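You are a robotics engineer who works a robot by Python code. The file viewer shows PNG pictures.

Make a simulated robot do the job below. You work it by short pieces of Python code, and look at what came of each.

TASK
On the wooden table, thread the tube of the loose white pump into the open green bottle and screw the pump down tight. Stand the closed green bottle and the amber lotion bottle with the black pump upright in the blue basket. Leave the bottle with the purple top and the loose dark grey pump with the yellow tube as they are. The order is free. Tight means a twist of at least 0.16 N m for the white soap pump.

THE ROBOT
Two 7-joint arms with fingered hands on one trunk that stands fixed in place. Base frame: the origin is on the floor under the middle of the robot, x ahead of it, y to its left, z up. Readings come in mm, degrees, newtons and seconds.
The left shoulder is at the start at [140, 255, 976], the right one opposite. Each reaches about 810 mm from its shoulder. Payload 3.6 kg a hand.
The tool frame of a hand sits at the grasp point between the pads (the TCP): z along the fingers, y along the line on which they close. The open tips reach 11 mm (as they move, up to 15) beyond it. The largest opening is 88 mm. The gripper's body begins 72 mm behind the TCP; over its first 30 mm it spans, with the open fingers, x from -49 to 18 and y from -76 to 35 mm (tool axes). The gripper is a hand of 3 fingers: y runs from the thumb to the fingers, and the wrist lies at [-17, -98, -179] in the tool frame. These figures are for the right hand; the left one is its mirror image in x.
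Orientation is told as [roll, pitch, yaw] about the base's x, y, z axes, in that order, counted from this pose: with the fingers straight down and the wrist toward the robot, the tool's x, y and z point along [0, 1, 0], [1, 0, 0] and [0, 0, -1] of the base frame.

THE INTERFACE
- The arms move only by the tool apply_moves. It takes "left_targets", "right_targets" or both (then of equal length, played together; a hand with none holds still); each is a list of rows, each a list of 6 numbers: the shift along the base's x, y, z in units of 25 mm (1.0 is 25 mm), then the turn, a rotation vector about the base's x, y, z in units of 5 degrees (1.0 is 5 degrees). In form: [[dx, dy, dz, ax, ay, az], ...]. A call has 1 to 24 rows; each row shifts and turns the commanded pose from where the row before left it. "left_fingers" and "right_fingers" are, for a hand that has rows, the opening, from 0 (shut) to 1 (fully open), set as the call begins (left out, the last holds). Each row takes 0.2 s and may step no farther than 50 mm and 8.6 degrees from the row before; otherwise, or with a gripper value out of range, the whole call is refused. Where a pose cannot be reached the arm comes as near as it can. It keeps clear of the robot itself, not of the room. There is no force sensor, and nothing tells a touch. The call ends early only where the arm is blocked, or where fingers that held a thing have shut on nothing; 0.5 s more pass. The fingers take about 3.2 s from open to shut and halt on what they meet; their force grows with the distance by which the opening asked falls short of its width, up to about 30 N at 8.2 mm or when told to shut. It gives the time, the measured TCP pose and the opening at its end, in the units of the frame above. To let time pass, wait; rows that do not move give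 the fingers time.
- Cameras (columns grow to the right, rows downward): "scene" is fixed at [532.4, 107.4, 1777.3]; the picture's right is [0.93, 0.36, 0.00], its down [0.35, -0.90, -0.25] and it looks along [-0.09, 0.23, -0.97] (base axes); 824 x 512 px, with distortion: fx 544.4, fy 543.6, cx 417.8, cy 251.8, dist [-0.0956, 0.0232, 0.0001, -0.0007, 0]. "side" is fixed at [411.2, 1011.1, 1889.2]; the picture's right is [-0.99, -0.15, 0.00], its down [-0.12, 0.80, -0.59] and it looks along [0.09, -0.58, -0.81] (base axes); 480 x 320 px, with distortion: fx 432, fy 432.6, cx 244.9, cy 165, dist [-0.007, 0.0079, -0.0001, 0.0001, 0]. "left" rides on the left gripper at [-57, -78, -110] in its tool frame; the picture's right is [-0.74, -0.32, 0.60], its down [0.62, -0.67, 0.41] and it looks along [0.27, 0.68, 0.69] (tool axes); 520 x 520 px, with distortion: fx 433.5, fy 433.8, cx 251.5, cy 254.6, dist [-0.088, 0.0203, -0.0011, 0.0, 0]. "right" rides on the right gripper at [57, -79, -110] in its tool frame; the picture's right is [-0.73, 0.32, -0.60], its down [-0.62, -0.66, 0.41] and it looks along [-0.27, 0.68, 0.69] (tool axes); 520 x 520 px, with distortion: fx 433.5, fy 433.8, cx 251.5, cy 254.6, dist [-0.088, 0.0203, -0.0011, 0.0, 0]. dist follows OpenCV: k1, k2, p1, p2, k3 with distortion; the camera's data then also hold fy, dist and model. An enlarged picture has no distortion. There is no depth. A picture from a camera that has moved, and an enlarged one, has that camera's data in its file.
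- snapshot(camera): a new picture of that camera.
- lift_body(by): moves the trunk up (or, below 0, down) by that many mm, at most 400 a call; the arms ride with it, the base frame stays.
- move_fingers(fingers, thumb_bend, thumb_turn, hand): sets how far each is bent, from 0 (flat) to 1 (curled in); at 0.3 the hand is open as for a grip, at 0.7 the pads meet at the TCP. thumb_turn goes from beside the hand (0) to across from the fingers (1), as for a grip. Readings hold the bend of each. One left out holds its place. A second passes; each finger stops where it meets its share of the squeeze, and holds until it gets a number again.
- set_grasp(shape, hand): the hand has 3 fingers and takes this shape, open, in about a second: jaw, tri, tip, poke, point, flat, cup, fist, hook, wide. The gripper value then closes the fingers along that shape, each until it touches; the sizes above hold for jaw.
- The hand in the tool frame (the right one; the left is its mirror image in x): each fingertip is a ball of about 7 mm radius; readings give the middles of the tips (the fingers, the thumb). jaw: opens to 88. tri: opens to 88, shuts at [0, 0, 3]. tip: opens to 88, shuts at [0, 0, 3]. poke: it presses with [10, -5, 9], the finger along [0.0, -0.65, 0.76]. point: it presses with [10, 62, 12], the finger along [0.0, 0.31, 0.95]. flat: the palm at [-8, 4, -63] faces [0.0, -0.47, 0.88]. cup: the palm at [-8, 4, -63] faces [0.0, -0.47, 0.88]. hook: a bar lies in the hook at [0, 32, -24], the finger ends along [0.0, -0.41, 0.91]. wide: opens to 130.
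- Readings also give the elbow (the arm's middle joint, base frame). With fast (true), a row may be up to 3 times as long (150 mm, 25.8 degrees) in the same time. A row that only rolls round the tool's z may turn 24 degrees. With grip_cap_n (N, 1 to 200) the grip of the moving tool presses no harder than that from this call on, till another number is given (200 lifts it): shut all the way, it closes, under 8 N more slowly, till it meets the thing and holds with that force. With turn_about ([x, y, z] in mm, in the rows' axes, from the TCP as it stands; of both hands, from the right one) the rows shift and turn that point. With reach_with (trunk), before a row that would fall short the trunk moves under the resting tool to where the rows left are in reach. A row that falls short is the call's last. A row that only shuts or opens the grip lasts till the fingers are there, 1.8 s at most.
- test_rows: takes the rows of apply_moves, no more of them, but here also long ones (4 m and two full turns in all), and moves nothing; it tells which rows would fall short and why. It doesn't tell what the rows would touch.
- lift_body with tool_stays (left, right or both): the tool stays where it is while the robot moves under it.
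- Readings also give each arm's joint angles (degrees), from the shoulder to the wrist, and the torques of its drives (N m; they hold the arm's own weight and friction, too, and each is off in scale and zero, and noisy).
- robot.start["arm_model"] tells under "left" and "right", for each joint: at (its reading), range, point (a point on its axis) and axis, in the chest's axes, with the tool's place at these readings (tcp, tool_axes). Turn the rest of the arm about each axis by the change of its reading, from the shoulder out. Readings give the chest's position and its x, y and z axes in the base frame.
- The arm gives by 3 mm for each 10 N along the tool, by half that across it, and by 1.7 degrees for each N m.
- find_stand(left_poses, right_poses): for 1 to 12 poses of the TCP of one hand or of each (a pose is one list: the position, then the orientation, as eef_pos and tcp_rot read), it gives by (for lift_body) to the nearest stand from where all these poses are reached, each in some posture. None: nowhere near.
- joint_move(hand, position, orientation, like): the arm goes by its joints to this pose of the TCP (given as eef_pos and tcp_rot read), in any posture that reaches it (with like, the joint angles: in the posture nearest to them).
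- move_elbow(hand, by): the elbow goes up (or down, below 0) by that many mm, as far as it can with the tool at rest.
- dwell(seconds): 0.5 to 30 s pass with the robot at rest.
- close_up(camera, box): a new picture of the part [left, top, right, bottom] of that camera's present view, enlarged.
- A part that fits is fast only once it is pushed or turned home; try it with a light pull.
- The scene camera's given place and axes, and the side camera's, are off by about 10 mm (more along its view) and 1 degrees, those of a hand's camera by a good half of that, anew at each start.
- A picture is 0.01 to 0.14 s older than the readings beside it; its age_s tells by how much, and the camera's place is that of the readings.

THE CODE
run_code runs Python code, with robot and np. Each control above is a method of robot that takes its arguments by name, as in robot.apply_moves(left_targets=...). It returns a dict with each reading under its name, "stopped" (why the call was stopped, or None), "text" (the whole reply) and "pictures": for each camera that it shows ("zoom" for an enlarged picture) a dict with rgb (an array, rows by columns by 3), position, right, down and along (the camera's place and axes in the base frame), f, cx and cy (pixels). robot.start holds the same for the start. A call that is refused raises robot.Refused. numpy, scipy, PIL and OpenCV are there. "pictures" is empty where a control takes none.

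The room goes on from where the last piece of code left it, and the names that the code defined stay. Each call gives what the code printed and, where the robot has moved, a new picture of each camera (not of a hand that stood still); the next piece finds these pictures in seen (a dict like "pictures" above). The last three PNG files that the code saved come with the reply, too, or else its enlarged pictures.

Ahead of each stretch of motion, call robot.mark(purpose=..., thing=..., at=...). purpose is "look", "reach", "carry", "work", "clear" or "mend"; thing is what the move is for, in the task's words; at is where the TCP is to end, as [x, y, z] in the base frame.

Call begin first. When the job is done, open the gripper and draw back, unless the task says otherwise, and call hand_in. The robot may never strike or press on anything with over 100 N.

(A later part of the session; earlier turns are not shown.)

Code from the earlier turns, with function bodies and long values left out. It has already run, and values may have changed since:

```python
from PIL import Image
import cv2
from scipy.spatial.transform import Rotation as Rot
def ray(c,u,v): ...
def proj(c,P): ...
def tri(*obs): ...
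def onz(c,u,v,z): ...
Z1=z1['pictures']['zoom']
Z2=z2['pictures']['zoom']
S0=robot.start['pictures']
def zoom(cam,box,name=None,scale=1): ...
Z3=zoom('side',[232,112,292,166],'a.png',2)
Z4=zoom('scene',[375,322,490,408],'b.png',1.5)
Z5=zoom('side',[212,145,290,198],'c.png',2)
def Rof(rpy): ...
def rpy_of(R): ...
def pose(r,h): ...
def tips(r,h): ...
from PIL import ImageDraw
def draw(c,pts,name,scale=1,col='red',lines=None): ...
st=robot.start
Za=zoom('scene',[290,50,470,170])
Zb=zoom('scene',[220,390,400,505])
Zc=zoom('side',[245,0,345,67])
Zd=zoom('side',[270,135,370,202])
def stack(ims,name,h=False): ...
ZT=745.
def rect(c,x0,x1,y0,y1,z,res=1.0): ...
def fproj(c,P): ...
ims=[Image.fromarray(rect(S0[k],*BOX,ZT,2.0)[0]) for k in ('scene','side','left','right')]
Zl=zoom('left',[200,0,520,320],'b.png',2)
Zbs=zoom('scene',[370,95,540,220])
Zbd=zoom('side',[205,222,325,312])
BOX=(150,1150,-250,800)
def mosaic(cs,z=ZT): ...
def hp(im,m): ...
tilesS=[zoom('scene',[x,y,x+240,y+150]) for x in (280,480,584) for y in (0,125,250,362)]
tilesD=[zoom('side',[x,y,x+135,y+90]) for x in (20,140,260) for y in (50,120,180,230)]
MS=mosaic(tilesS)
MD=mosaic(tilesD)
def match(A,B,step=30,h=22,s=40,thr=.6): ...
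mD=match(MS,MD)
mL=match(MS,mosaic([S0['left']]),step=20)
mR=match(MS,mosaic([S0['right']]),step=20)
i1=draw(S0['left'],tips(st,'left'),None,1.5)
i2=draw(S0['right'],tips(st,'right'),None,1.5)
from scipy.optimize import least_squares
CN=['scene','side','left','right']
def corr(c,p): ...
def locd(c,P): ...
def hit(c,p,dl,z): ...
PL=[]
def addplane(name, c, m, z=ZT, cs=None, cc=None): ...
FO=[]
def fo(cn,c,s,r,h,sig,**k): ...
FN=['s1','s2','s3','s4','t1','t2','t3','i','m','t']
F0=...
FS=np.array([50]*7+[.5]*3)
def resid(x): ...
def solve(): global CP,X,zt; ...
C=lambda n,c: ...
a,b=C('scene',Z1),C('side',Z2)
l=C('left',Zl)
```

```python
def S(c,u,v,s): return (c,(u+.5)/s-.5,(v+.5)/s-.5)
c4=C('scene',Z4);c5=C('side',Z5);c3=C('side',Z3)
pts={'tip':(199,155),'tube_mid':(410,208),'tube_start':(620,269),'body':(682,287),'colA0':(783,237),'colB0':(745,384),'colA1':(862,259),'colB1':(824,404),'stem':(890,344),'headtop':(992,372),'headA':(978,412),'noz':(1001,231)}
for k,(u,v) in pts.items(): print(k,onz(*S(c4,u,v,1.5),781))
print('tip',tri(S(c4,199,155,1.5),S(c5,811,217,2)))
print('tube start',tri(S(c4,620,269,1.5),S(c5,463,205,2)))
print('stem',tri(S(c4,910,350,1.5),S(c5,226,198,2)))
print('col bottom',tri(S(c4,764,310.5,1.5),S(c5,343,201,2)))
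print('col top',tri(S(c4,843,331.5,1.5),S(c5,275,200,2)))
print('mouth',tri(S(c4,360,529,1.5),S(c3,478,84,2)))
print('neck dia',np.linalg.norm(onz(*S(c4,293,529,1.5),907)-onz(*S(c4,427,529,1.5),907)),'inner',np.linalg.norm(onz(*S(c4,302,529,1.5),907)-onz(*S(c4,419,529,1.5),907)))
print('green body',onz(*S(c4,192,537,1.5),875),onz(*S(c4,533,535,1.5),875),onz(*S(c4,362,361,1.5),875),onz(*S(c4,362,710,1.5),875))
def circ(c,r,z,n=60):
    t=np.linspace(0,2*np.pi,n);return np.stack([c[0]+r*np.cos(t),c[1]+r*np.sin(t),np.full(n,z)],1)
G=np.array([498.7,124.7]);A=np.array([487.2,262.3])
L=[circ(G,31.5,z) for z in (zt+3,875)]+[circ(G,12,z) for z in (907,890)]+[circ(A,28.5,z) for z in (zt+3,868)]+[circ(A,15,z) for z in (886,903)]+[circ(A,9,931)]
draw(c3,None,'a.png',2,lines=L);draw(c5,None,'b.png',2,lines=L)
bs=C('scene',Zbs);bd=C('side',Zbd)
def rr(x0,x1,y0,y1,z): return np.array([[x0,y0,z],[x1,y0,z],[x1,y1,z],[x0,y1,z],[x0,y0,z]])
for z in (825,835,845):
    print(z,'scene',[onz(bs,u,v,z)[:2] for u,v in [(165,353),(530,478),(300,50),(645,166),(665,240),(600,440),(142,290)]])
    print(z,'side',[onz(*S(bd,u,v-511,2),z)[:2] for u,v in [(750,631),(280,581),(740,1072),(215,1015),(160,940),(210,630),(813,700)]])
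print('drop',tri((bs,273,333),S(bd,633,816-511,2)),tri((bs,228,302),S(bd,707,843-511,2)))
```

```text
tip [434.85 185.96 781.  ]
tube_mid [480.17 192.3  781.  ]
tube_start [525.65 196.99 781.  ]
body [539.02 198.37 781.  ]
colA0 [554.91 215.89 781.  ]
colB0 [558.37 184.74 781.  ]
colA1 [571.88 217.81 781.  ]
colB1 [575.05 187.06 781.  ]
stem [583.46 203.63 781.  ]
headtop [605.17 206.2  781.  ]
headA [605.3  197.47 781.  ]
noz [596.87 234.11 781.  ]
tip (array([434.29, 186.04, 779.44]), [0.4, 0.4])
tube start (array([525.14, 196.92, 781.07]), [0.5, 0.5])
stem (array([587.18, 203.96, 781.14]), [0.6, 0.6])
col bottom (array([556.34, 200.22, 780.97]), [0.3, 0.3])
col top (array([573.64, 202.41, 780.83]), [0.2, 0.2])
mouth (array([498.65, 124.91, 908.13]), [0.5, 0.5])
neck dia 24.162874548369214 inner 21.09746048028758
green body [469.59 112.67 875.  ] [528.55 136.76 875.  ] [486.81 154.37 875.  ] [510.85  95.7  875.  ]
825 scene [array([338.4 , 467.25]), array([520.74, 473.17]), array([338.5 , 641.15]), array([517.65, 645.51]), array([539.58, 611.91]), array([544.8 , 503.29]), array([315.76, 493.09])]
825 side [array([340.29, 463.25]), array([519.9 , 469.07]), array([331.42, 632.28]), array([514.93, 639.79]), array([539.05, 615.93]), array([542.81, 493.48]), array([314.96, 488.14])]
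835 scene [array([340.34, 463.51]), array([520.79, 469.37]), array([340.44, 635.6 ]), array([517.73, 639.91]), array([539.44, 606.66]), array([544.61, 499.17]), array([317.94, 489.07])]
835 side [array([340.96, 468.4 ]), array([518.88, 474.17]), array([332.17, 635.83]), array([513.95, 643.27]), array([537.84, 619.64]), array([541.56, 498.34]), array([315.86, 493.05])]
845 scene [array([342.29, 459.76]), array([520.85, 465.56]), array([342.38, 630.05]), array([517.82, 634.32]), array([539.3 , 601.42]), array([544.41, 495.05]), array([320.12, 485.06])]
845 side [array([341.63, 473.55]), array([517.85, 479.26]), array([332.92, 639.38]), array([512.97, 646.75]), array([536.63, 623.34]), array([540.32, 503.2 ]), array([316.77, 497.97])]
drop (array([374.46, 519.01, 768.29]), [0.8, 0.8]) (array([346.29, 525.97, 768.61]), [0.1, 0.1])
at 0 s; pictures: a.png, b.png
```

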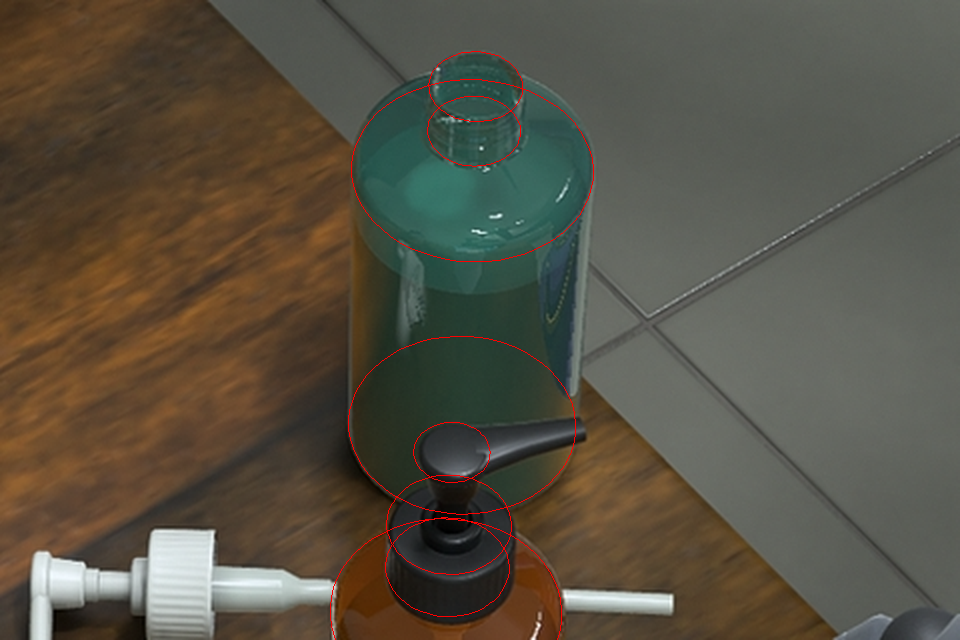

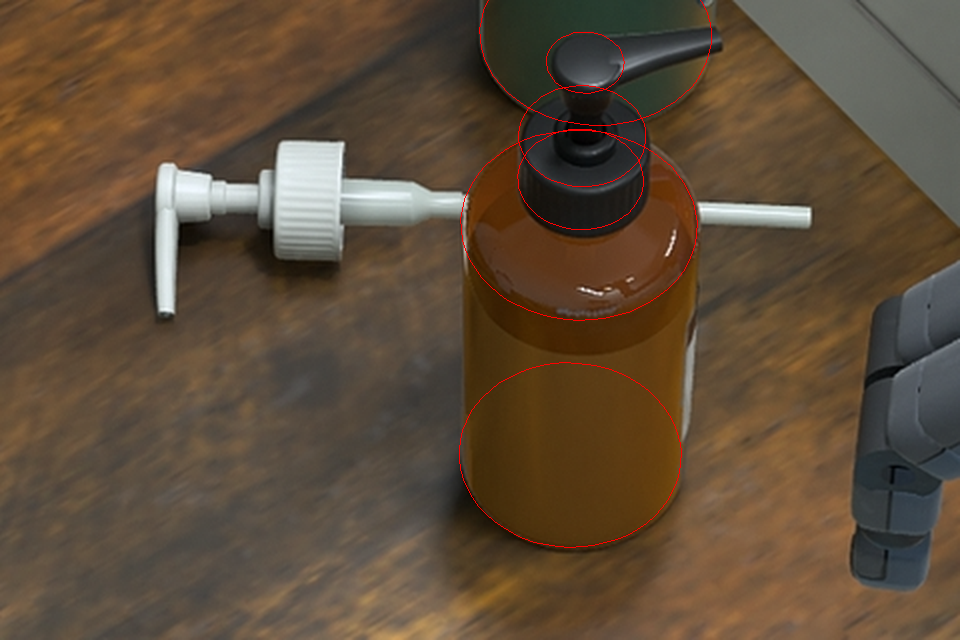

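```python
G=np.array([498.6,124.8]);A=np.array([486.9,262.3])
def toolview(c,r,h,x,name,s=4):
    p,R=pose(r,h)
    ys=np.arange(-160,80,1/s);zs=np.arange(-200,30,1/s);Y,Z=np.meshgrid(ys,zs)
    P=np.stack([np.full_like(Y,x),Y,Z],-1).reshape(-1,3)@R.T+p
    uv=fproj(c,P).reshape(Y.shape+(2,)).astype(np.float32)
    im=Image.fromarray(cv2.remap(c['rgb'],uv[...,0],uv[...,1],cv2.INTER_CUBIC));d=ImageDraw.Draw(im)
    for y in range(-160,80,20): d.line([((y+160)*s,0),((y+160)*s,im.height)],fill=(255,255,0) if y==0 else (150,150,150));d.text(((y+160)*s+2,2),str(y))
    for z in range(-200,30,20): d.line([(0,(z+200)*s),(im.width,(z+200)*s)],fill=(255,255,0) if z==0 else (150,150,150));d.text((2,(z+200)*s+2),str(z))
    im.save(name)
toolview(C('side',Zc),st,'right',2,'a.png')
AM=st['arm_model']
def fk(h,q,r):
    m=AM[h];R=np.eye(3);t=np.zeros(3);pts=[];axs=[]
    for i in range(7):
        a=np.array(m['axis'][i]);a=a/np.linalg.norm(a);p=np.array(m['point'][i])
        pts.append(R@p+t);axs.append(R@a)
        Ri=Rot.from_rotvec(a*np.radians(q[i]-m['at'][i])).as_matrix()
        t=t+R@(p-Ri@p);R=R@Ri
    Cx=np.array(r['chest axes']).T;c=np.array(r['chest position'])
    return Cx@(R@np.array(m['tcp'])+t)+c,Cx@R@np.array(m['tool_axes']).T,np.array(pts)@Cx.T+c,np.array(axs)@Cx.T
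def ik(h,p,R,q0,r,w=.02):
    rg=np.array(AM[h]['range']);q0=np.clip(q0,rg[:,0]+.1,rg[:,1]-.1)
    def f(q):
        a,b,_,_=fk(h,q,r)
        return np.r_[a-p,np.degrees(Rot.from_matrix(b@R.T).as_rotvec())*3,w*(q-q0),.5*((q-rg.mean(1))/(rg[:,1]-rg[:,0])*2)**4]
    s=least_squares(f,q0,bounds=(rg[:,0],rg[:,1]),max_nfev=40)
    return s.x,np.linalg.norm(s.fun[:6])
def row(p0,R0_,p1,R1): return [float(v) for v in np.r_[(np.array(p1)-p0)/25,np.degrees(Rot.from_matrix(R1@R0_.T).as_rotvec())/5]]
def longrows(ps): return [row(*ps[i],*ps[i+1]) for i in range(len(ps)-1)]
Rz=lambda d:Rot.from_euler('z',d,degrees=True).as_matrix()
Zv=np.array([0,0,1.])
ax=np.array([np.cos(np.radians(7)),np.sin(np.radians(7)),0]);PC=np.array([565.0,201.3,781.])
def pickR(phi):
    ph=np.radians(phi);z=-np.cos(ph)*Zv-np.sin(ph)*ax;y=np.cross(ax,Zv);return np.stack([np.cross(y,z),y,z],1)
Rp=pickR(45);Rup=Rot.from_rotvec(np.cross(ax,Zv)*np.pi/2).as_matrix()@Rp
print(rpy_of(Rp),rpy_of(Rup))
V=lambda *a:np.array(a,float)
seq=[pose(st,'left'),(V(*A,985),Rof([0,0,-55])),(V(*A,899),Rof([0,0,-55])),(V(*A,1000),Rof([0,0,-55])),(V(472,556,1000),Rof([0,0,-30])),(V(472,556,902),Rof([0,0,-30])),(V(472,556,1000),Rof([0,0,-30])),(PC+[10,0,100],Rp),(PC+[4,0,6],Rp),(PC+[4,0,100],Rp),(V(*G,1065),Rup),(V(*G,910),Rup),(V(*G,910),Rz(-90)@Rup),(V(*G,910),Rof([0,0,-90])),(V(*G,910),Rof([0,0,20])),(V(*G,910),Rof([0,0,-70])),(V(*G,910),Rof([0,0,-160]))]
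print(robot.test_rows(left_targets=longrows(seq[:13]))['text'])
q=np.array(st['left_joint angles'])
for p,R in seq[1:]:
    q,e=ik('left',p,R,q,st);print(p,rpy_of(R).round(),q.round(),round(e,1),fk('left',q,st)[2][3].round())
```

```text
[-45.   0. -83.] [ 45.   0. -83.]
left hand would fall short: row 7, 8, 9 (row 7: joint 1, 2 at its end (1 is at the shoulder); short by 7.0 mm and 1.0 degrees; another posture of the arm reaches the last pose; with reach_with the robot looks for a place from which the rows are in reach)
left fingertips at the last pose, as now bent (base frame): [[447.0, 123.0, 903.0], [449.0, 109.0, 917.0], [549.0, 130.0, 911.0]]
[486.9 262.3 985. ] [  0.   0. -55.] [-32. 110.  80. 115. 119. -72.  -6.] 0.0 [ 247.  536. 1060.]
[486.9 262.3 899. ] [  0.   0. -55.] [-38. 105.  73. 124. 110. -61.  -7.] 0.0 [ 236.  547. 1030.]
[ 486.9  262.3 1000. ] [  0.   0. -55.] [-29. 112.  79. 113. 121. -73.  -7.] 0.0 [ 247.  533. 1069.]
[ 472.  556. 1000.] [  0.   0. -30.] [-24.  92.  80.  82. 108. -96. -28.] 0.0 [ 171.  564. 1005.]
[472. 556. 902.] [  0.   0. -30.] [-29.  83.  72.  92. 106. -84. -32.] 0.0 [137. 566. 962.]
[ 472.  556. 1000.] [  0.   0. -30.] [-22.  92.  77.  82. 108. -96. -28.] 0.0 [ 171.  564. 1005.]
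[575.  201.3 881. ] [-45.   0. -83.] [ -66.  147.   82.   55.  151. -100.  -40.] 4.9 [ 416.  399. 1001.]
[569.  201.3 787. ] [-45.   0. -83.] [-66. 147.  62.  60. 161. -87. -54.] 10.6 [415. 402. 991.]
[569.  201.3 881. ] [-45.   0. -83.] [ -66.  147.   82.   56.  152. -100.  -40.] 1.0 [ 416.  399. 1001.]
[ 498.6  124.8 1065. ] [ 45.   0. -83.] [-40. 130. 104. 125.  92. -67. -12.] 0.0 [ 324.  474. 1101.]
[498.6 124.8 910. ] [ 45.   0. -83.] [-55. 124.  90. 143.  60. -57.   3.] 0.0 [ 332.  494. 1035.]
[498.6 124.8 910. ] [  45.    0. -173.] [ -66.  135.   95.   95.  149.  -86. -136.] 0.0 [ 380.  453. 1004.]
[498.6 124.8 910. ] [  0.   0. -90.] [-39. 135.  69. 110. 134. -55. -38.] 0.0 [ 345.  457. 1097.]
[498.6 124.8 910. ] [ 0.  0. 20.] [ -48.  147.   90.  127.   79. -102.  111.] 1.6 [ 394.  399. 1088.]
[498.6 124.8 910. ] [  0.   0. -70.] [-65. 130. 104. 118. 103. -67.   0.] 0.0 [ 360.  474. 1011.]
[498.6 124.8 910. ] [   0.    0. -160.] [-57. 147.  90.  91. 139. -97. -95.] 20.7 [ 408.  399. 1046.]
at 0 s; pictures: scene, side, a.png
```

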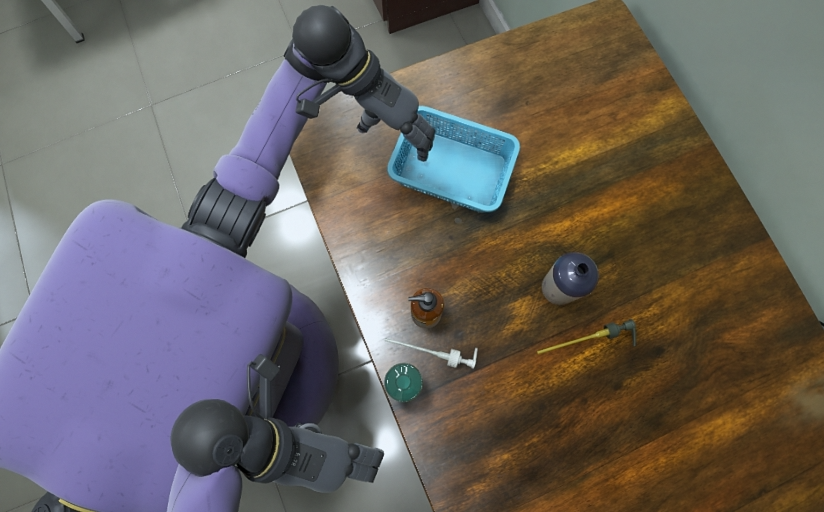

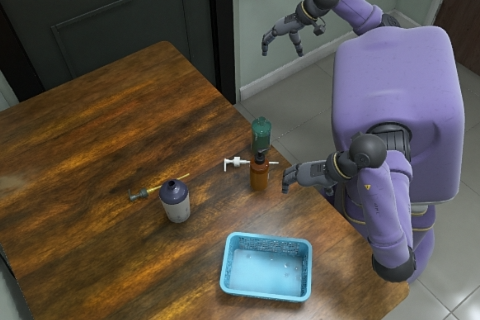

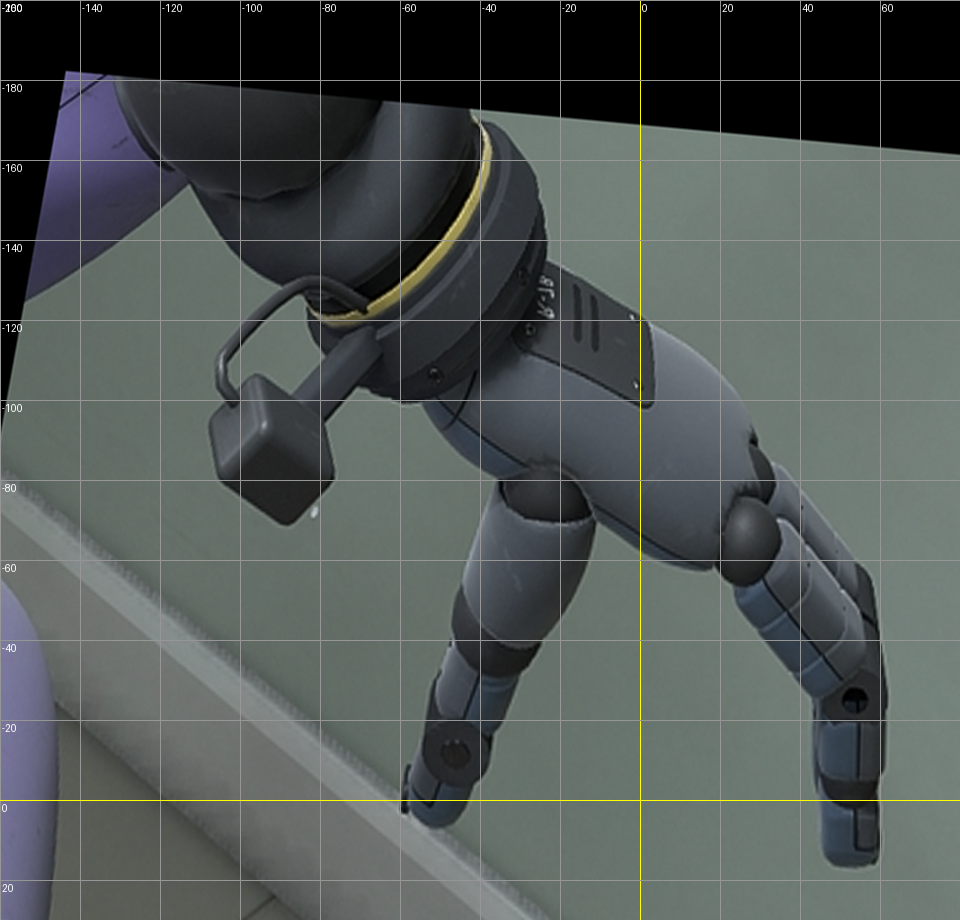

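```python
rng=np.random.default_rng(0)
def allik(h,p,R,r,n=12):
    rg=np.array(AM[h]['range']);out=[]
    for i in range(n):
        q,e=ik(h,p,R,rng.uniform(rg[:,0],rg[:,1]),r,w=0.0005)
        if e<.5 and not any(np.abs(q-o).max()<15 for o in out): out.append(q)
    return out
for p,R in [seq[1],seq[2],seq[5],seq[8],seq[10],seq[11],seq[15]]:
    print(p,rpy_of(R).round())
    for q in allik('left',p,R,st): print('   ',q.round(),fk('left',q,st)[2][3].round())
```

```text
[486.9 262.3 985. ] [  0.   0. -55.]
    [ 156.   69. -109.  115.  -59.   69.  172.] [ 240.  535. 1072.]
    [  3. 120.  35. 115. -45.  57. 161.] [ 207.  515. 1137.]
    [ 96.  60. -35. 115. 103. -95.   3.] [313. 514. 964.]
    [ 16. 139.  11. 115. -18.  45. 137.] [ 179.  455. 1213.]
[486.9 262.3 899. ] [  0.   0. -55.]
    [  6. 127.  15. 124. -42.  37. 151.] [ 209.  500. 1158.]
    [170. -23. 140. 123.  78.  75.  51.] [ 300.  149. 1225.]
    [ 81.  68. -37. 124.  98. -82.  -2.] [270. 535. 937.]
    [ -6. 114.  34. 124. 121. -48. -15.] [ 219.  533. 1095.]
    [ 148.   74. -115.  123.  -69.   59.  172.] [ 233.  546. 1040.]
    [-18. 109.  49. 124. 115. -55. -10.] [ 227.  542. 1063.]
[472. 556. 902.] [  0.   0. -30.]
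    [146.  11. 103.  92.  82.  93.  54.] [ 382.  340. 1155.]
    [ 39. 117. -30.  92. -37.  57. 129.] [ 119.  539. 1105.]
    [ 29.  72.  31.  92. -89. 100. 151.] [180. 554. 900.]
    [-26.  83.  69.  92. 106. -84. -32.] [138. 566. 961.]
    [-19.  82.  63.  92. -75.  85. 149.] [140. 566. 956.]
    [ 27. 127. -32.  92. -17.  51. 114.] [ 137.  512. 1154.]
[569.  201.3 787. ] [-45.   0. -83.]
    [  95.   31.  -78.   53.  132. -101.  -42.] [415. 390. 920.]
    [120. -10. 140.  53.  72. 113.  85.] [ 448.  216. 1017.]
    [ 105.   31. -100.   53.  -32.   96.  131.] [420. 391. 955.]
[ 498.6  124.8 1065. ] [ 45.   0. -83.]
    [135.  49. -70. 125. -90.  70. 168.] [ 337.  471. 1087.]
    [129.  47. -63. 125.  88. -75. -12.] [ 351.  464. 1071.]
    [ -5. 133.  63. 125. 105. -42. -16.] [ 242.  465. 1184.]
[498.6 124.8 910. ] [ 45.   0. -83.]
    [  81.   42.  -42.  143. -122.   86.  165.] [368. 447. 886.]
    [-17. 134.  49. 143.  52. -34.  23.] [ 290.  465. 1153.]
    [ 91.  48. -52. 143.  60. -77. -10.] [360. 470. 925.]
    [ -25.  130.   57.  143. -125.   40. -163.] [ 300.  477. 1127.]
    [ 156.   50. -123.  143.   55.  -39.   17.] [ 300.  476. 1128.]
[498.6 124.8 910. ] [  0.   0. -70.]
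    [-36. 132.  68. 118. 118. -48.  -8.] [ 330.  469. 1102.]
    [  82.   31.  -32.  118.   84. -101.    2.] [398. 399. 875.]
    [ 150.   47. -119.  118.  -57.   45.  169.] [ 323.  463. 1121.]
    [-18. 140.  46. 118. -42.  36. 157.] [ 305.  439. 1168.]
at 0 s; pictures: none, as the robot has not moved
```

```python
from scipy.spatial.transform import Slerp
from scipy.ndimage import gaussian_filter1d
CMD={h:pose(st,h) for h in('left','right')};LOG=[];last=st
def plan(h,wps,step=35,ang=7.5,blend=0,n=None,start=None,ease=True):
    ps=[start or CMD[h]]+[(np.array(p,float),R) for p,R in wps]
    cost=[max(np.linalg.norm(b[0]-a[0])/step,np.degrees(Rot.from_matrix(b[1]@a[1].T).magnitude())/ang,1e-3) for a,b in zip(ps,ps[1:])]
    t=np.r_[0,np.cumsum(cost)];N=600;tt=np.linspace(0,t[-1],N)
    P=np.stack([np.interp(tt,t,[p[0][k] for p in ps]) for k in range(3)],1)
    sl=Slerp(t,Rot.from_matrix([p[1] for p in ps]))
    if blend:
        sg=blend/t[-1]*N;E=np.vstack([2*P[0]-P[:0:-1],P,2*P[-1]-P[-2::-1]]);P=gaussian_filter1d(E,sg,axis=0)[N-1:2*N-1]
    if n is None: n=int(np.ceil(t[-1]+(1 if ease and t[-1]>2 else 0)))
    w=np.ones(n)
    if ease and n>3: w[0]=w[-1]=.5
    s=np.clip(np.r_[0,np.cumsum(w)]/w.sum()*t[-1],0,t[-1])
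    return [(np.array([np.interp(x,tt,P[:,k]) for k in range(3)]),sl(x).as_matrix()) for x in s]
def show(r,hs=('left','right')):
    print('t',r['time_s'],'stopped',r['stopped'])
    for h in hs:
        print(' ',h,r[h+'_eef_pos'],r[h+'_tcp_rot'],'cmd',CMD[h][0].round(1),rpy_of(CMD[h][1]).round(1),'w',r[h+'_width'],'tips',r[h+'_fingertips'])
        print('     q',r[h+'_joint angles'],'tq',r[h+'_joint torques'],'elbow',r[h+'_elbow'])
def run(left=None,right=None,lf=None,rf=None,quiet=False,**k):
    global last
    a=dict(k)
    for h,ps,f in(('left',left,lf),('right',right,rf)):
        if ps is not None:
            a[h+'_targets']=longrows(ps)
            if f is not None:a[h+'_fingers']=f
    r=robot.apply_moves(**a)
    for h,ps in(('left',left),('right',right)):
        if ps is not None: CMD[h]=ps[-1]
    last=r;LOG.append(r)
    if not quiet or r['stopped']: show(r,[h for h,ps in(('left',left),('right',right)) if ps is not None])
    if r['stopped']: print(r['text']);raise RuntimeError('stopped')
    return r
def hold(h,n=1): return [CMD[h]]*(n+1)
RA=Rof([0,0,-55])
robot.mark(purpose='reach',thing='amber lotion bottle',at=[*map(float,A),899.])
ps=plan('left',[(V(*A,1000),RA),(V(*A,950),RA)],blend=.7)
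print(len(ps));r1=run(left=ps,lf=.8);print(r1['text'],r1['pictures'].keys())
```

```text
11
t 3.2 stopped None
  left [486.5, 260.2, 951.9] [0.1, -0.2, -54.8] cmd [486.9 262.3 950. ] [  0.   0. -55.] w 71.2 tips [[-9.6, 41.8, 3.8], [10.5, 42.1, 4.2], [-0.7, -43.1, 3.8]]
     q [-25.4, 108.9, 68.6, 120.0, 117.6, -65.4, -6.4] tq [9.23, 9.02, 5.89, -1.38, 0.07, 0.4, 0.12] elbow [235.1, 541.6, 1060.6]
time_s: 3.2
left_eef_pos: [486.5, 260.2, 951.9]
left_tcp_rot: [0.1, -0.2, -54.8]
left_width: 71.2
left_shape: jaw
left_bend: [0.38, 0.37, 0.98]
left_fingertips: [[-9.6, 41.8, 3.8], [10.5, 42.1, 4.2], [-0.7, -43.1, 3.8]]
left_joint angles: [-25.4, 108.9, 68.6, 120.0, 117.6, -65.4, -6.4]
left_joint torques: [9.23, 9.02, 5.89, -1.38, 0.07, 0.4, 0.12]
left_elbow: [235.1, 541.6, 1060.6]
right_eef_pos: [456.4, 15.5, 1076.6]
right_tcp_rot: [-0.1, 0.1, -0.1]
right_width: 87.9
right_shape: jaw
right_bend: [0.3, 0.3, 0.97]
right_fingertips: [[9.6, 51.0, 3.1], [-10.6, 50.4, 2.4], [0.4, -50.2, 1.1]]
right_joint angles: [141.1, 7.9, -67.8, 99.0, -91.0, 112.0, -90.0]
right_joint torques: [10.7, 1.46, 4.68, -2.71, -0.4, -0.01, 0.08]
right_elbow: [397.7, -269.0, 1153.8]
left joints allow a turn about the tool's z of: [140.0, -150.0]
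trunk travel left (down, up): [-123.0, 634.0]
chest position: [125.0, -0.1, 981.8]
chest axes: [[0.9484, -0.0004, -0.317], [0.0, 1.0, -0.0011], [0.317, 0.0011, 0.9484]] dict_keys([])
at 3 s; pictures: scene, left, side
```

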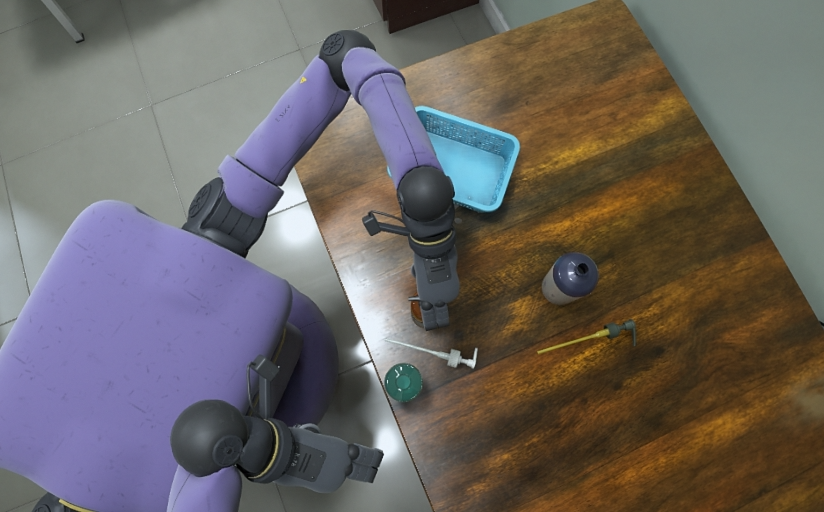

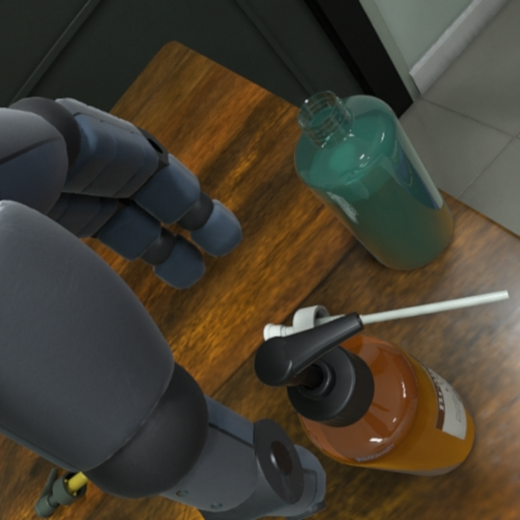

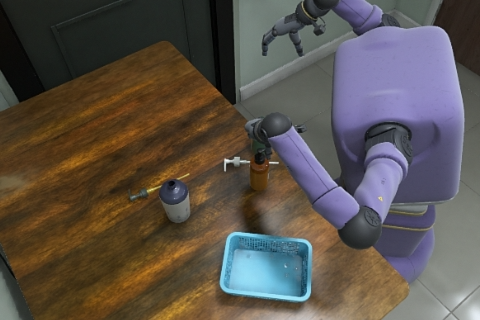

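```python
s=robot.snapshot(camera='left');print(s['text']);cl=s['pictures']['left'];print(cl['position'],seen['left']['position'])
# camera-in-tool, to get the resting TCP pose from a picture
CT={}
for h in('left','right'):
    p,R=pose(st,h);c=S0[h];CT[h]=(R.T@(c['position']-p),R.T@np.stack([c['right'],c['down'],c['along']],1))
def tcp_from(h,c):
    R=np.stack([c['right'],c['down'],c['along']],1)@CT[h][1].T;R=Rot.from_matrix(R).as_matrix();return c['position']-R@CT[h][0],R
p,R=tcp_from('left',cl);print(p,rpy_of(R))
CS0=C('scene',S0['scene']);zt0=zt
MS2=mosaic([C('scene',t) for t in tilesS],zt0)
def addview(h,c):
    cc=C(h,c);m=match(MS2,mosaic([cc],zt0),step=15,s=15,h=18)
    print(len(m),(m[:,:2]-m[:,2:4]).mean(0),(m[:,:2]-m[:,2:4]).std(0))
    addplane(h,c,m,zt0,CS0,cc)
addview('left',cl)
solve()
def model(G=G,A=A): return [circ(G,32,z) for z in (zt+3,877)]+[circ(G,12,z) for z in (907.5,890)]+[circ(A,28.5,z) for z in (zt+3,868)]+[circ(A,15.5,z) for z in (884,901)]+[circ(A,9,930)]+[np.array([[434.3,186,779.4],[525.1,196.9,781],[605,206,781]])]
draw(C('left',cl),None,'a.png',2.2,lines=model())
```

```text
taken
[ 395.8  290.8 1062. ] [ 395.8  290.8 1062. ]
[487.34 259.41 952.08] [  0.09  -0.12 -54.8 ]
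135 [-1.57  2.38] [0.15 0.2 ]
scene [ -6.64  -6.61 -11.74   0.68   0.03  -0.72] [0.99 0.89 1.65 0.06 0.05 0.04]
side [ 4.66  1.66 12.12  0.15 -0.33 -0.06] [1.39 1.21 2.17 0.05 0.06 0.04]
left [5.21 3.6  9.8  0.69 0.14 0.27] [0.46 0.41 0.6  0.04 0.04 0.03]
right [-6.38  4.04 -2.84  0.13  0.5  -0.35] [0.53 0.58 0.84 0.07 0.08 0.05]
table 768.0779515444892 1.1167340200082079 cost 48.67265767147156
side 410 [0.22 0.2 ] [-0.03 -0.02]
left 370 [0.33 0.31] [ 0.17 -0.02]
right 317 [0.2  0.26] [-0.01 -0.04]
left 135 [0.21 0.21] [-0.12  0.11]
[0.73 0.77 0.76 0.39 0.77 1.   0.83 0.91 0.77 0.09 0.69 0.66 0.38 0.14 0.19 1.39 0.14 0.19 1.39 0.57 0.5  0.74 0.26 1.04 0.65 1.61 1.56 1.65 2.27]
at 3 s; pictures: a.png
```

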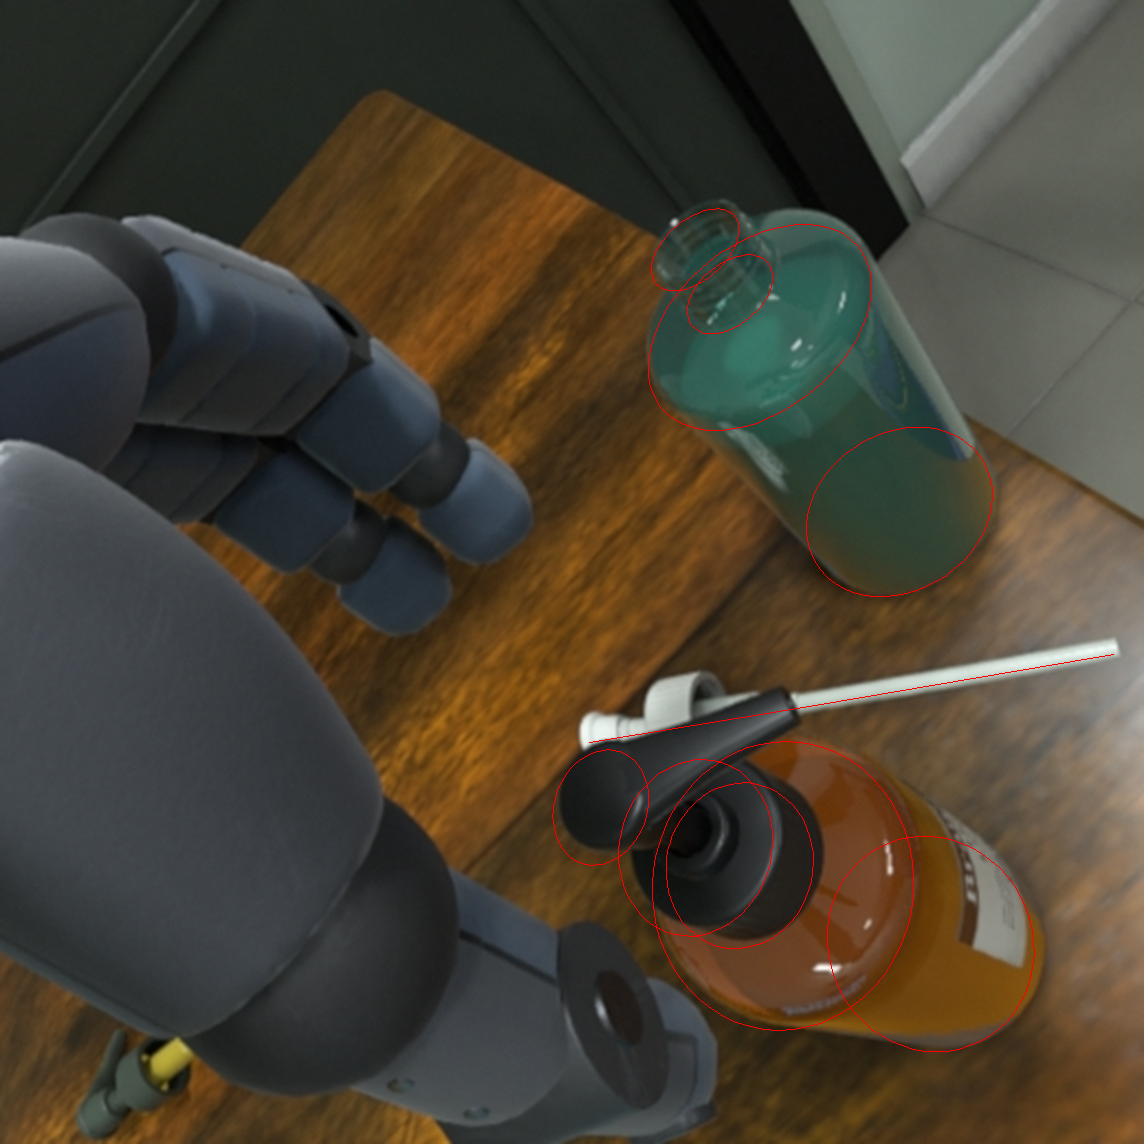

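```python
def resid(x):
    p={n:x[6*i:6*i+6] for i,n in enumerate(CN)};z=x[24];F=x[25:55].reshape(-1,3);r=[]
    E=x[55:].reshape(-1,6)
    r.append((E/np.array([.5,.5,.5,.08,.08,.08])).ravel())
    for n in CN:
        s=1 if n in('scene','side') else .55
        r.append(p[n]/(s*np.array([7,7,12,.7,.7,.7])))
    r.append(((F-F0)/FS[:,None]).ravel())
    for k,(n,c,a,b) in enumerate(PL):
        r.append((hit(S0['scene'],p['scene'],a,z)-hit(c,p[n]+E[k]*(n!='side'),b,z)).ravel()/(.3*np.sqrt(len(a)/15)))
    for cn,c,dl,(tp,R),h,n,sig in FO:
        f=F[FN.index(n)]*([-1,1,1] if h=='left' else 1);P=tp+R@f
        cc=corr(c,p[cn]);d=locd(cc,P)
        r.append((d-dl)*np.linalg.norm(P-cc['position'])/sig)
    return np.concatenate(r)
def solve():
    global X,CP,zt,EV
    s=least_squares(resid,np.r_[X[:55],np.zeros(6*len(PL))],loss='soft_l1',f_scale=2);X=s.x
    sd=np.sqrt(np.diag(np.linalg.inv(s.jac.T@s.jac)))
    CP={n:X[6*i:6*i+6] for i,n in enumerate(CN)};zt=X[24];EV=X[55:].reshape(-1,6)
    for i,n in enumerate(CN):print(n,CP[n],sd[6*i:6*i+6])
    print('table',zt,sd[24],'cost',s.cost);print(EV)
solve()
def remeasure():
    a,b=C('scene',Z1),C('side',Z2);l=corr(cl,CP['left']+EV[3]);c4=C('scene',Z4);c5=C('side',Z5);c3=C('side',Z3)
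    print('tip',tri(S(c4,199,155,1.5),S(c5,811,217,2),S(l,1117,648,2.2)))
    print('nozzle tip',tri((a,578.5,284),(b,139,222)))
    print('col bottom',tri(S(c4,764,310.5,1.5),S(c5,343,201,2)))
    print('col top',tri(S(c4,843,331.5,1.5),S(c5,275,200,2)))
    print('mouth',tri(S(c4,360,529,1.5),S(c3,478,84,2),S(l,698,241,2.2)))
    print('amber top',tri((a,405,98),S(c5,584,61,2),S(l,603,795,2.2)))
    print('amber col top',tri((a,403,111),S(c5,585,145,2),S(l,706,837,2.2)))
    print('amber nozzle',tri((a,334,104),S(c5,721,39,2),S(l,793,705,2.2)))
remeasure()
```

```text
scene [ -6.52  -4.27 -13.74   0.81   0.16  -0.63] [0.89 0.94 1.87 0.06 0.05 0.05]
side [ 1.14  1.29  6.75  0.07 -0.26  0.03] [1.41 0.99 2.73 0.04 0.05 0.04]
left [ 4.19  4.12 11.24  0.69  0.16  0.37] [0.5  0.51 0.86 0.07 0.07 0.07]
right [-5.29  3.71 -1.44  0.13  0.35 -0.21] [0.55 0.59 1.   0.1  0.1  0.09]
table 765.8700584638968 1.21210137619641 cost 42.15022558465318
[[-0.   -0.   -0.    0.   -0.    0.  ]
 [-0.28 -0.38  0.7   0.05 -0.01  0.01]
 [ 0.21  0.29 -0.02 -0.01  0.03 -0.01]
 [ 0.34  0.53 -0.6  -0.03  0.01 -0.  ]]
tip (array([434.11, 185.73, 779.77]), [0.3, 0.4, 0.1])
nozzle tip (array([597.31, 234.66, 770.08]), [0.4, 0.4])
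col bottom (array([556.15, 199.91, 781.26]), [0.3, 0.3])
col top (array([573.45, 202.1 , 781.13]), [0.2, 0.2])
mouth (array([498.32, 124.49, 907.83]), [0.6, 0.5, 0.3])
amber top (array([486.67, 261.96, 931.35]), [0.4, 0.6, 0.4])
amber col top (array([486.19, 261.79, 899.43]), [0.3, 0.1, 0.4])
amber nozzle (array([457.31, 248.2 , 928.44]), [0.7, 0.5, 0.3])
at 3 s; pictures: none, as the robot has not moved
```

```python
A=V(486.4,261.8);G=V(498.3,124.5);PC=V(564.8,201.0,781.2)
r=run(left=plan('left',[(V(*A,897),RA)],step=20))
err=np.array(r['left_eef_pos'])-CMD['left'][0];print(err)
if np.linalg.norm(err)<2:
    r=run(left=hold('left',2),lf=0,grip_cap_n=22)
```

```text
t 4.3 stopped None
  left [487.1, 259.7, 897.3] [0.0, -0.2, -54.8] cmd [486.4 261.8 897. ] [  0.   0. -55.] w 71.2 tips [[-9.6, 41.8, 3.8], [10.5, 42.1, 4.2], [-0.7, -43.1, 3.8]]
     q [-29.3, 106.3, 63.6, 124.7, 111.3, -58.8, -6.4] tq [9.54, 7.75, 6.22, -1.74, 0.1, 0.35, 0.06] elbow [231.4, 547.4, 1041.3]
[ 0.7 -2.1  0.3]
at 4 s; pictures: scene, left, side
```

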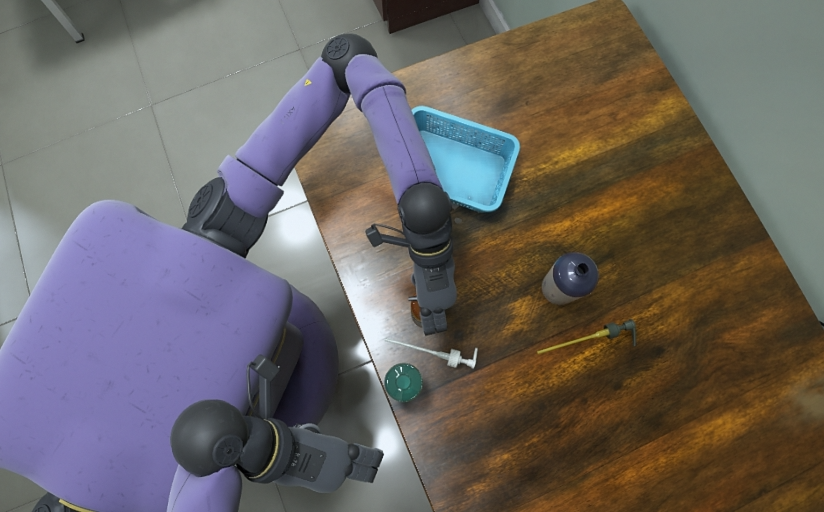

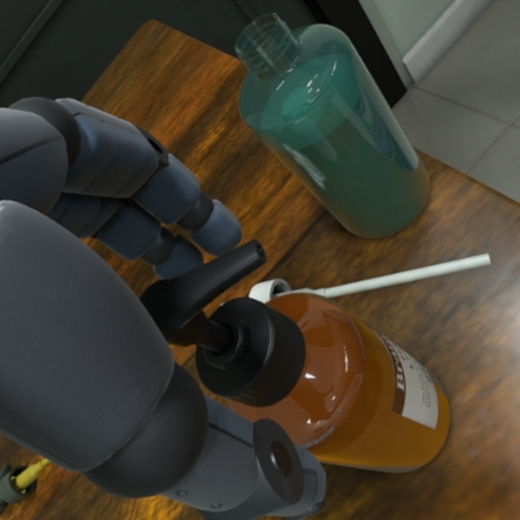

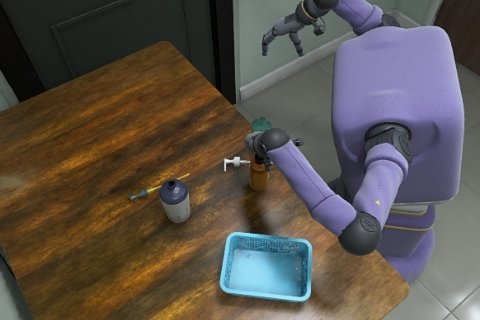

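```python
cl2=seen['left'];addview('left',cl2)
p=CMD['left'][0]+[-1,2.2,0]
r=run(left=[CMD['left']]+[(p,RA)]*9,lf=0,grip_cap_n=22)
Zt=zoom('side',[225,125,305,195],'a.png',2)
```

```text
52 [ 1.92 -0.99] [0.21 0.25]
t 6.6 stopped None
  left [485.2, 261.5, 899.5] [0.1, -0.2, -54.8] cmd [485.4 264.  897. ] [  0.   0. -55.] w 22.6 tips [[-9.6, 18.2, 4.5], [9.9, 18.2, 4.2], [0.4, -23.9, 3.9]]
     q [-29.0, 105.8, 63.7, 124.8, 111.4, -59.2, -6.7] tq [9.25, 8.3, 5.8, -1.71, 0.11, 0.21, 0.07] elbow [229.0, 547.6, 1042.3]
at 7 s; pictures: scene, left, side, a.png
```

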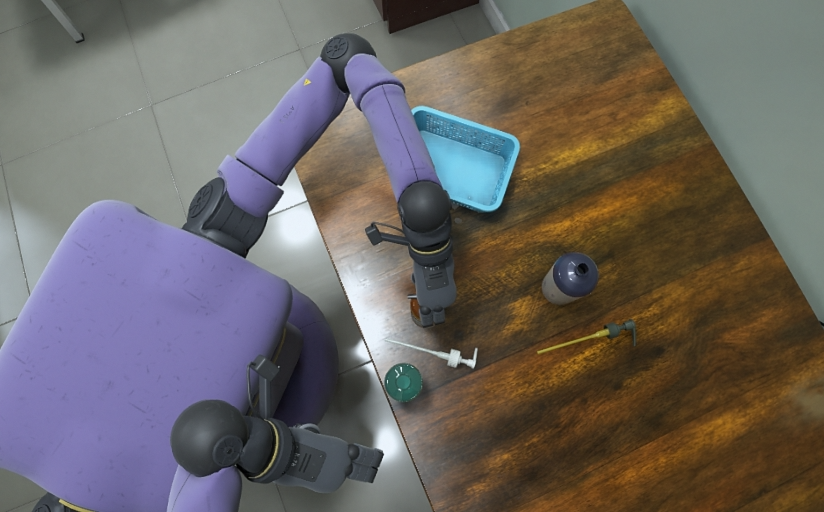

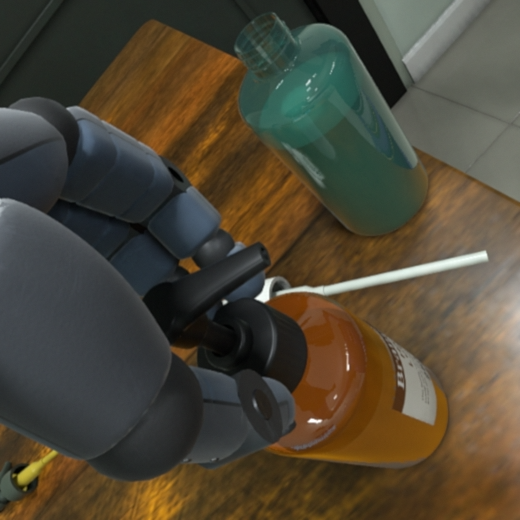

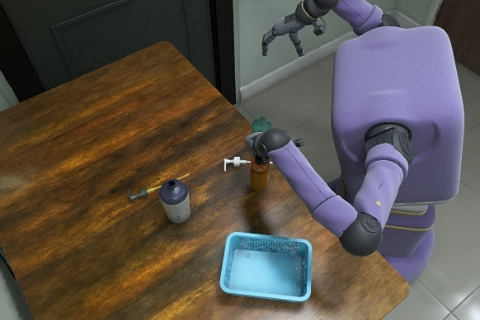

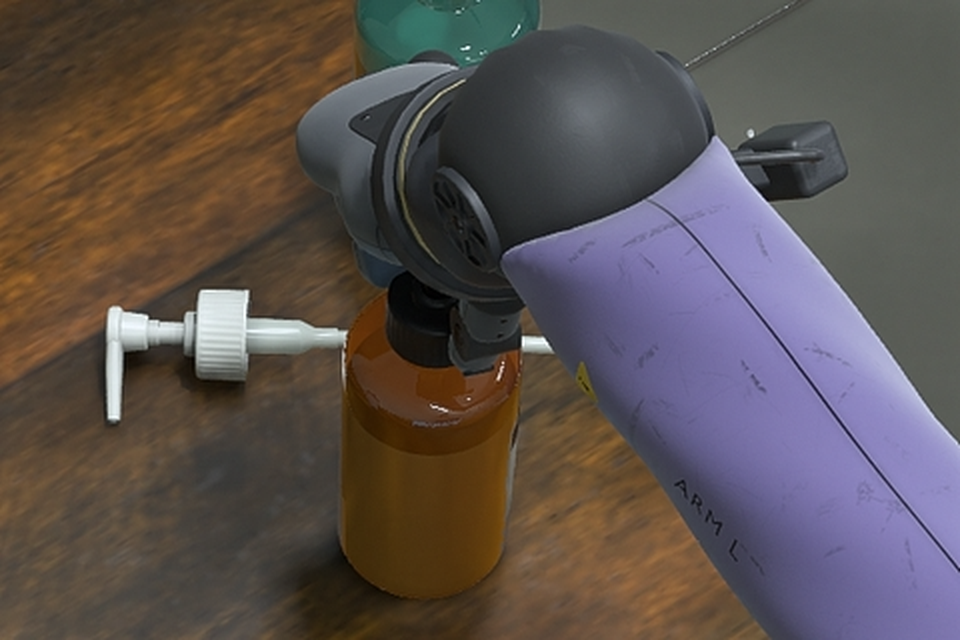

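```python
BA=V(385,551);BG=V(471,554)
robot.mark(purpose='carry',thing='amber lotion bottle',at=[385.,551.,901.])
rg_amber=last
r=run(left=plan('left',[(CMD['left'][0]+[0,0,25],RA)],step=12.5))
Zt=zoom('side',[225,125,305,195],'a.png',2)
```

```text
t 7.5 stopped None
  left [484.2, 262.4, 923.5] [0.0, -0.2, -54.8] cmd [485.4 264.  922. ] [  0.   0. -55.] w 9.8 tips [[-10.2, 6.6, 1.2], [9.9, 6.8, 0.8], [-2.2, -7.3, -0.5]]
     q [-26.2, 106.9, 65.1, 123.0, 114.7, -62.2, -6.6] tq [10.77, 8.83, 7.76, -1.94, 0.27, 0.47, 0.03] elbow [228.2, 545.1, 1047.7]
at 8 s; pictures: scene, left, side, a.png
```

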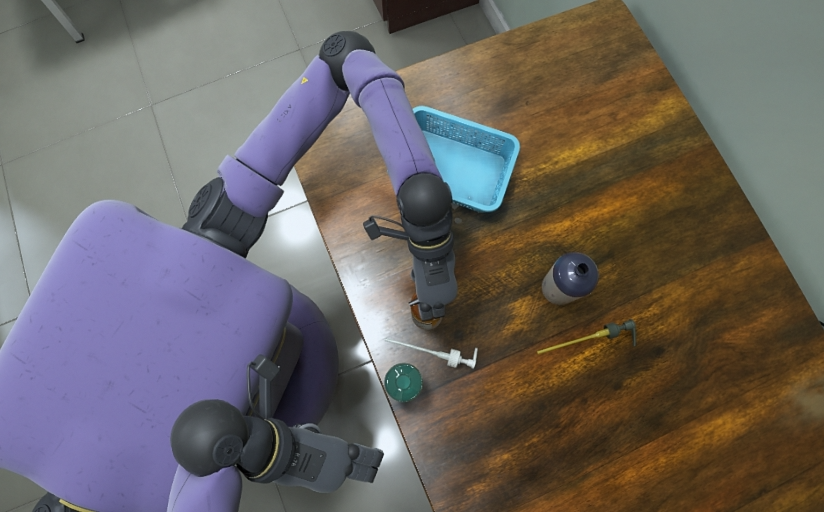

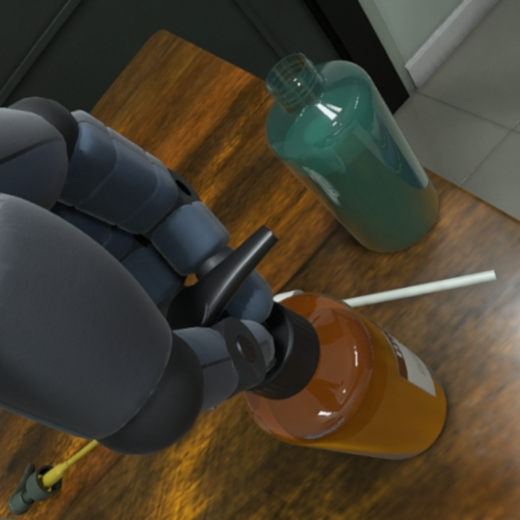

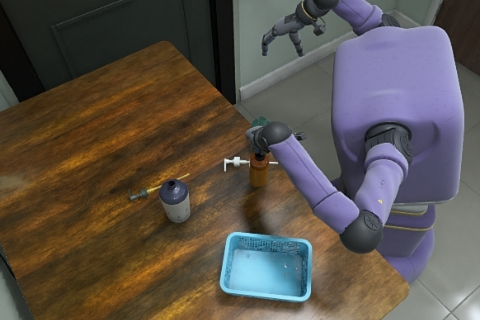

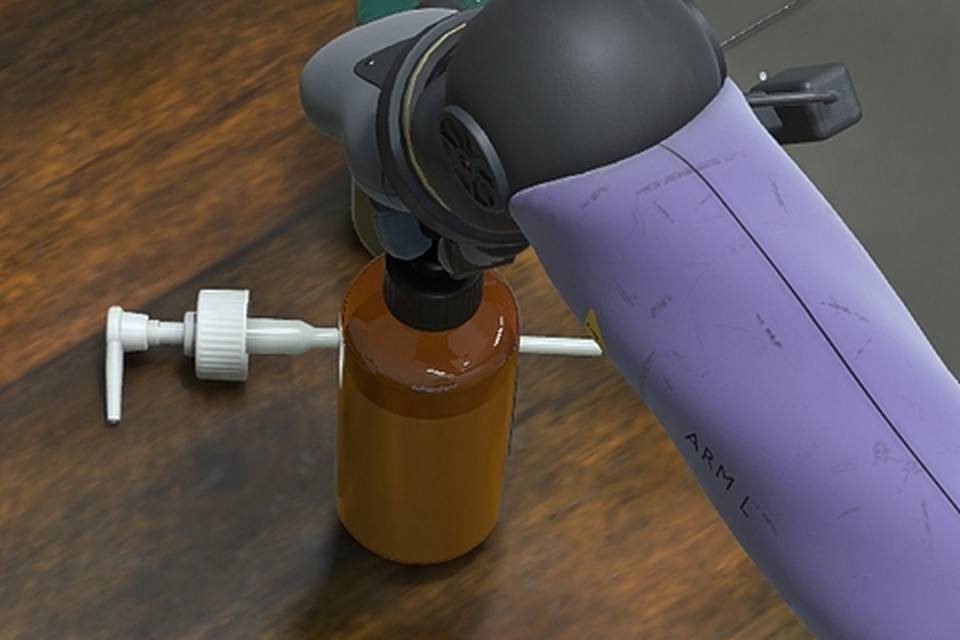

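```python
print(last['text'])
zl=zoom('left',[120,170,470,520]);zs=zoom('scene',[385,275,475,345]);zd=zoom('side',[225,135,305,195])
Image.fromarray(zl['rgb']).resize((1040,1040),Image.LANCZOS).save('a.png')
Image.fromarray(zs['rgb']).save('b.png')
Image.fromarray(zd['rgb']).resize((960,640),Image.LANCZOS).save('c.png')
print(tcp_from('left',zl)[0])
```

```text
time_s: 7.5
left_eef_pos: [484.2, 262.4, 923.5]
left_tcp_rot: [0.0, -0.2, -54.8]
left_width: 9.8
left_shape: jaw
left_bend: [0.71, 0.65, 1.0]
left_fingertips: [[-10.2, 6.6, 1.2], [9.9, 6.8, 0.8], [-2.2, -7.3, -0.5]]
left_joint angles: [-26.2, 106.9, 65.1, 123.0, 114.7, -62.2, -6.6]
left_joint torques: [10.77, 8.83, 7.76, -1.94, 0.27, 0.47, 0.03]
left_elbow: [228.2, 545.1, 1047.7]
right_eef_pos: [457.1, 13.9, 1074.6]
right_tcp_rot: [-0.1, 0.1, 0.0]
right_width: 87.9
right_shape: jaw
right_bend: [0.3, 0.3, 0.97]
right_fingertips: [[9.6, 51.0, 3.1], [-10.6, 50.4, 2.4], [0.4, -50.2, 1.1]]
right_joint angles: [141.1, 7.9, -67.8, 99.1, -90.9, 112.0, -90.0]
right_joint torques: [10.88, 1.94, 4.68, -2.64, -0.41, -0.02, 0.11]
right_elbow: [392.7, -269.7, 1152.9]
left joints allow a turn about the tool's z of: [160.0, -160.0]
trunk travel left (down, up): [-123.0, 634.0]
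chest position: [125.7, 0.8, 979.1]
chest axes: [[0.9484, -0.0004, -0.3172], [0.0, 1.0, -0.0012], [0.3172, 0.0012, 0.9484]]
[484.54 261.97 923.53]
at 8 s; pictures: a.png, b.png, c.png
```

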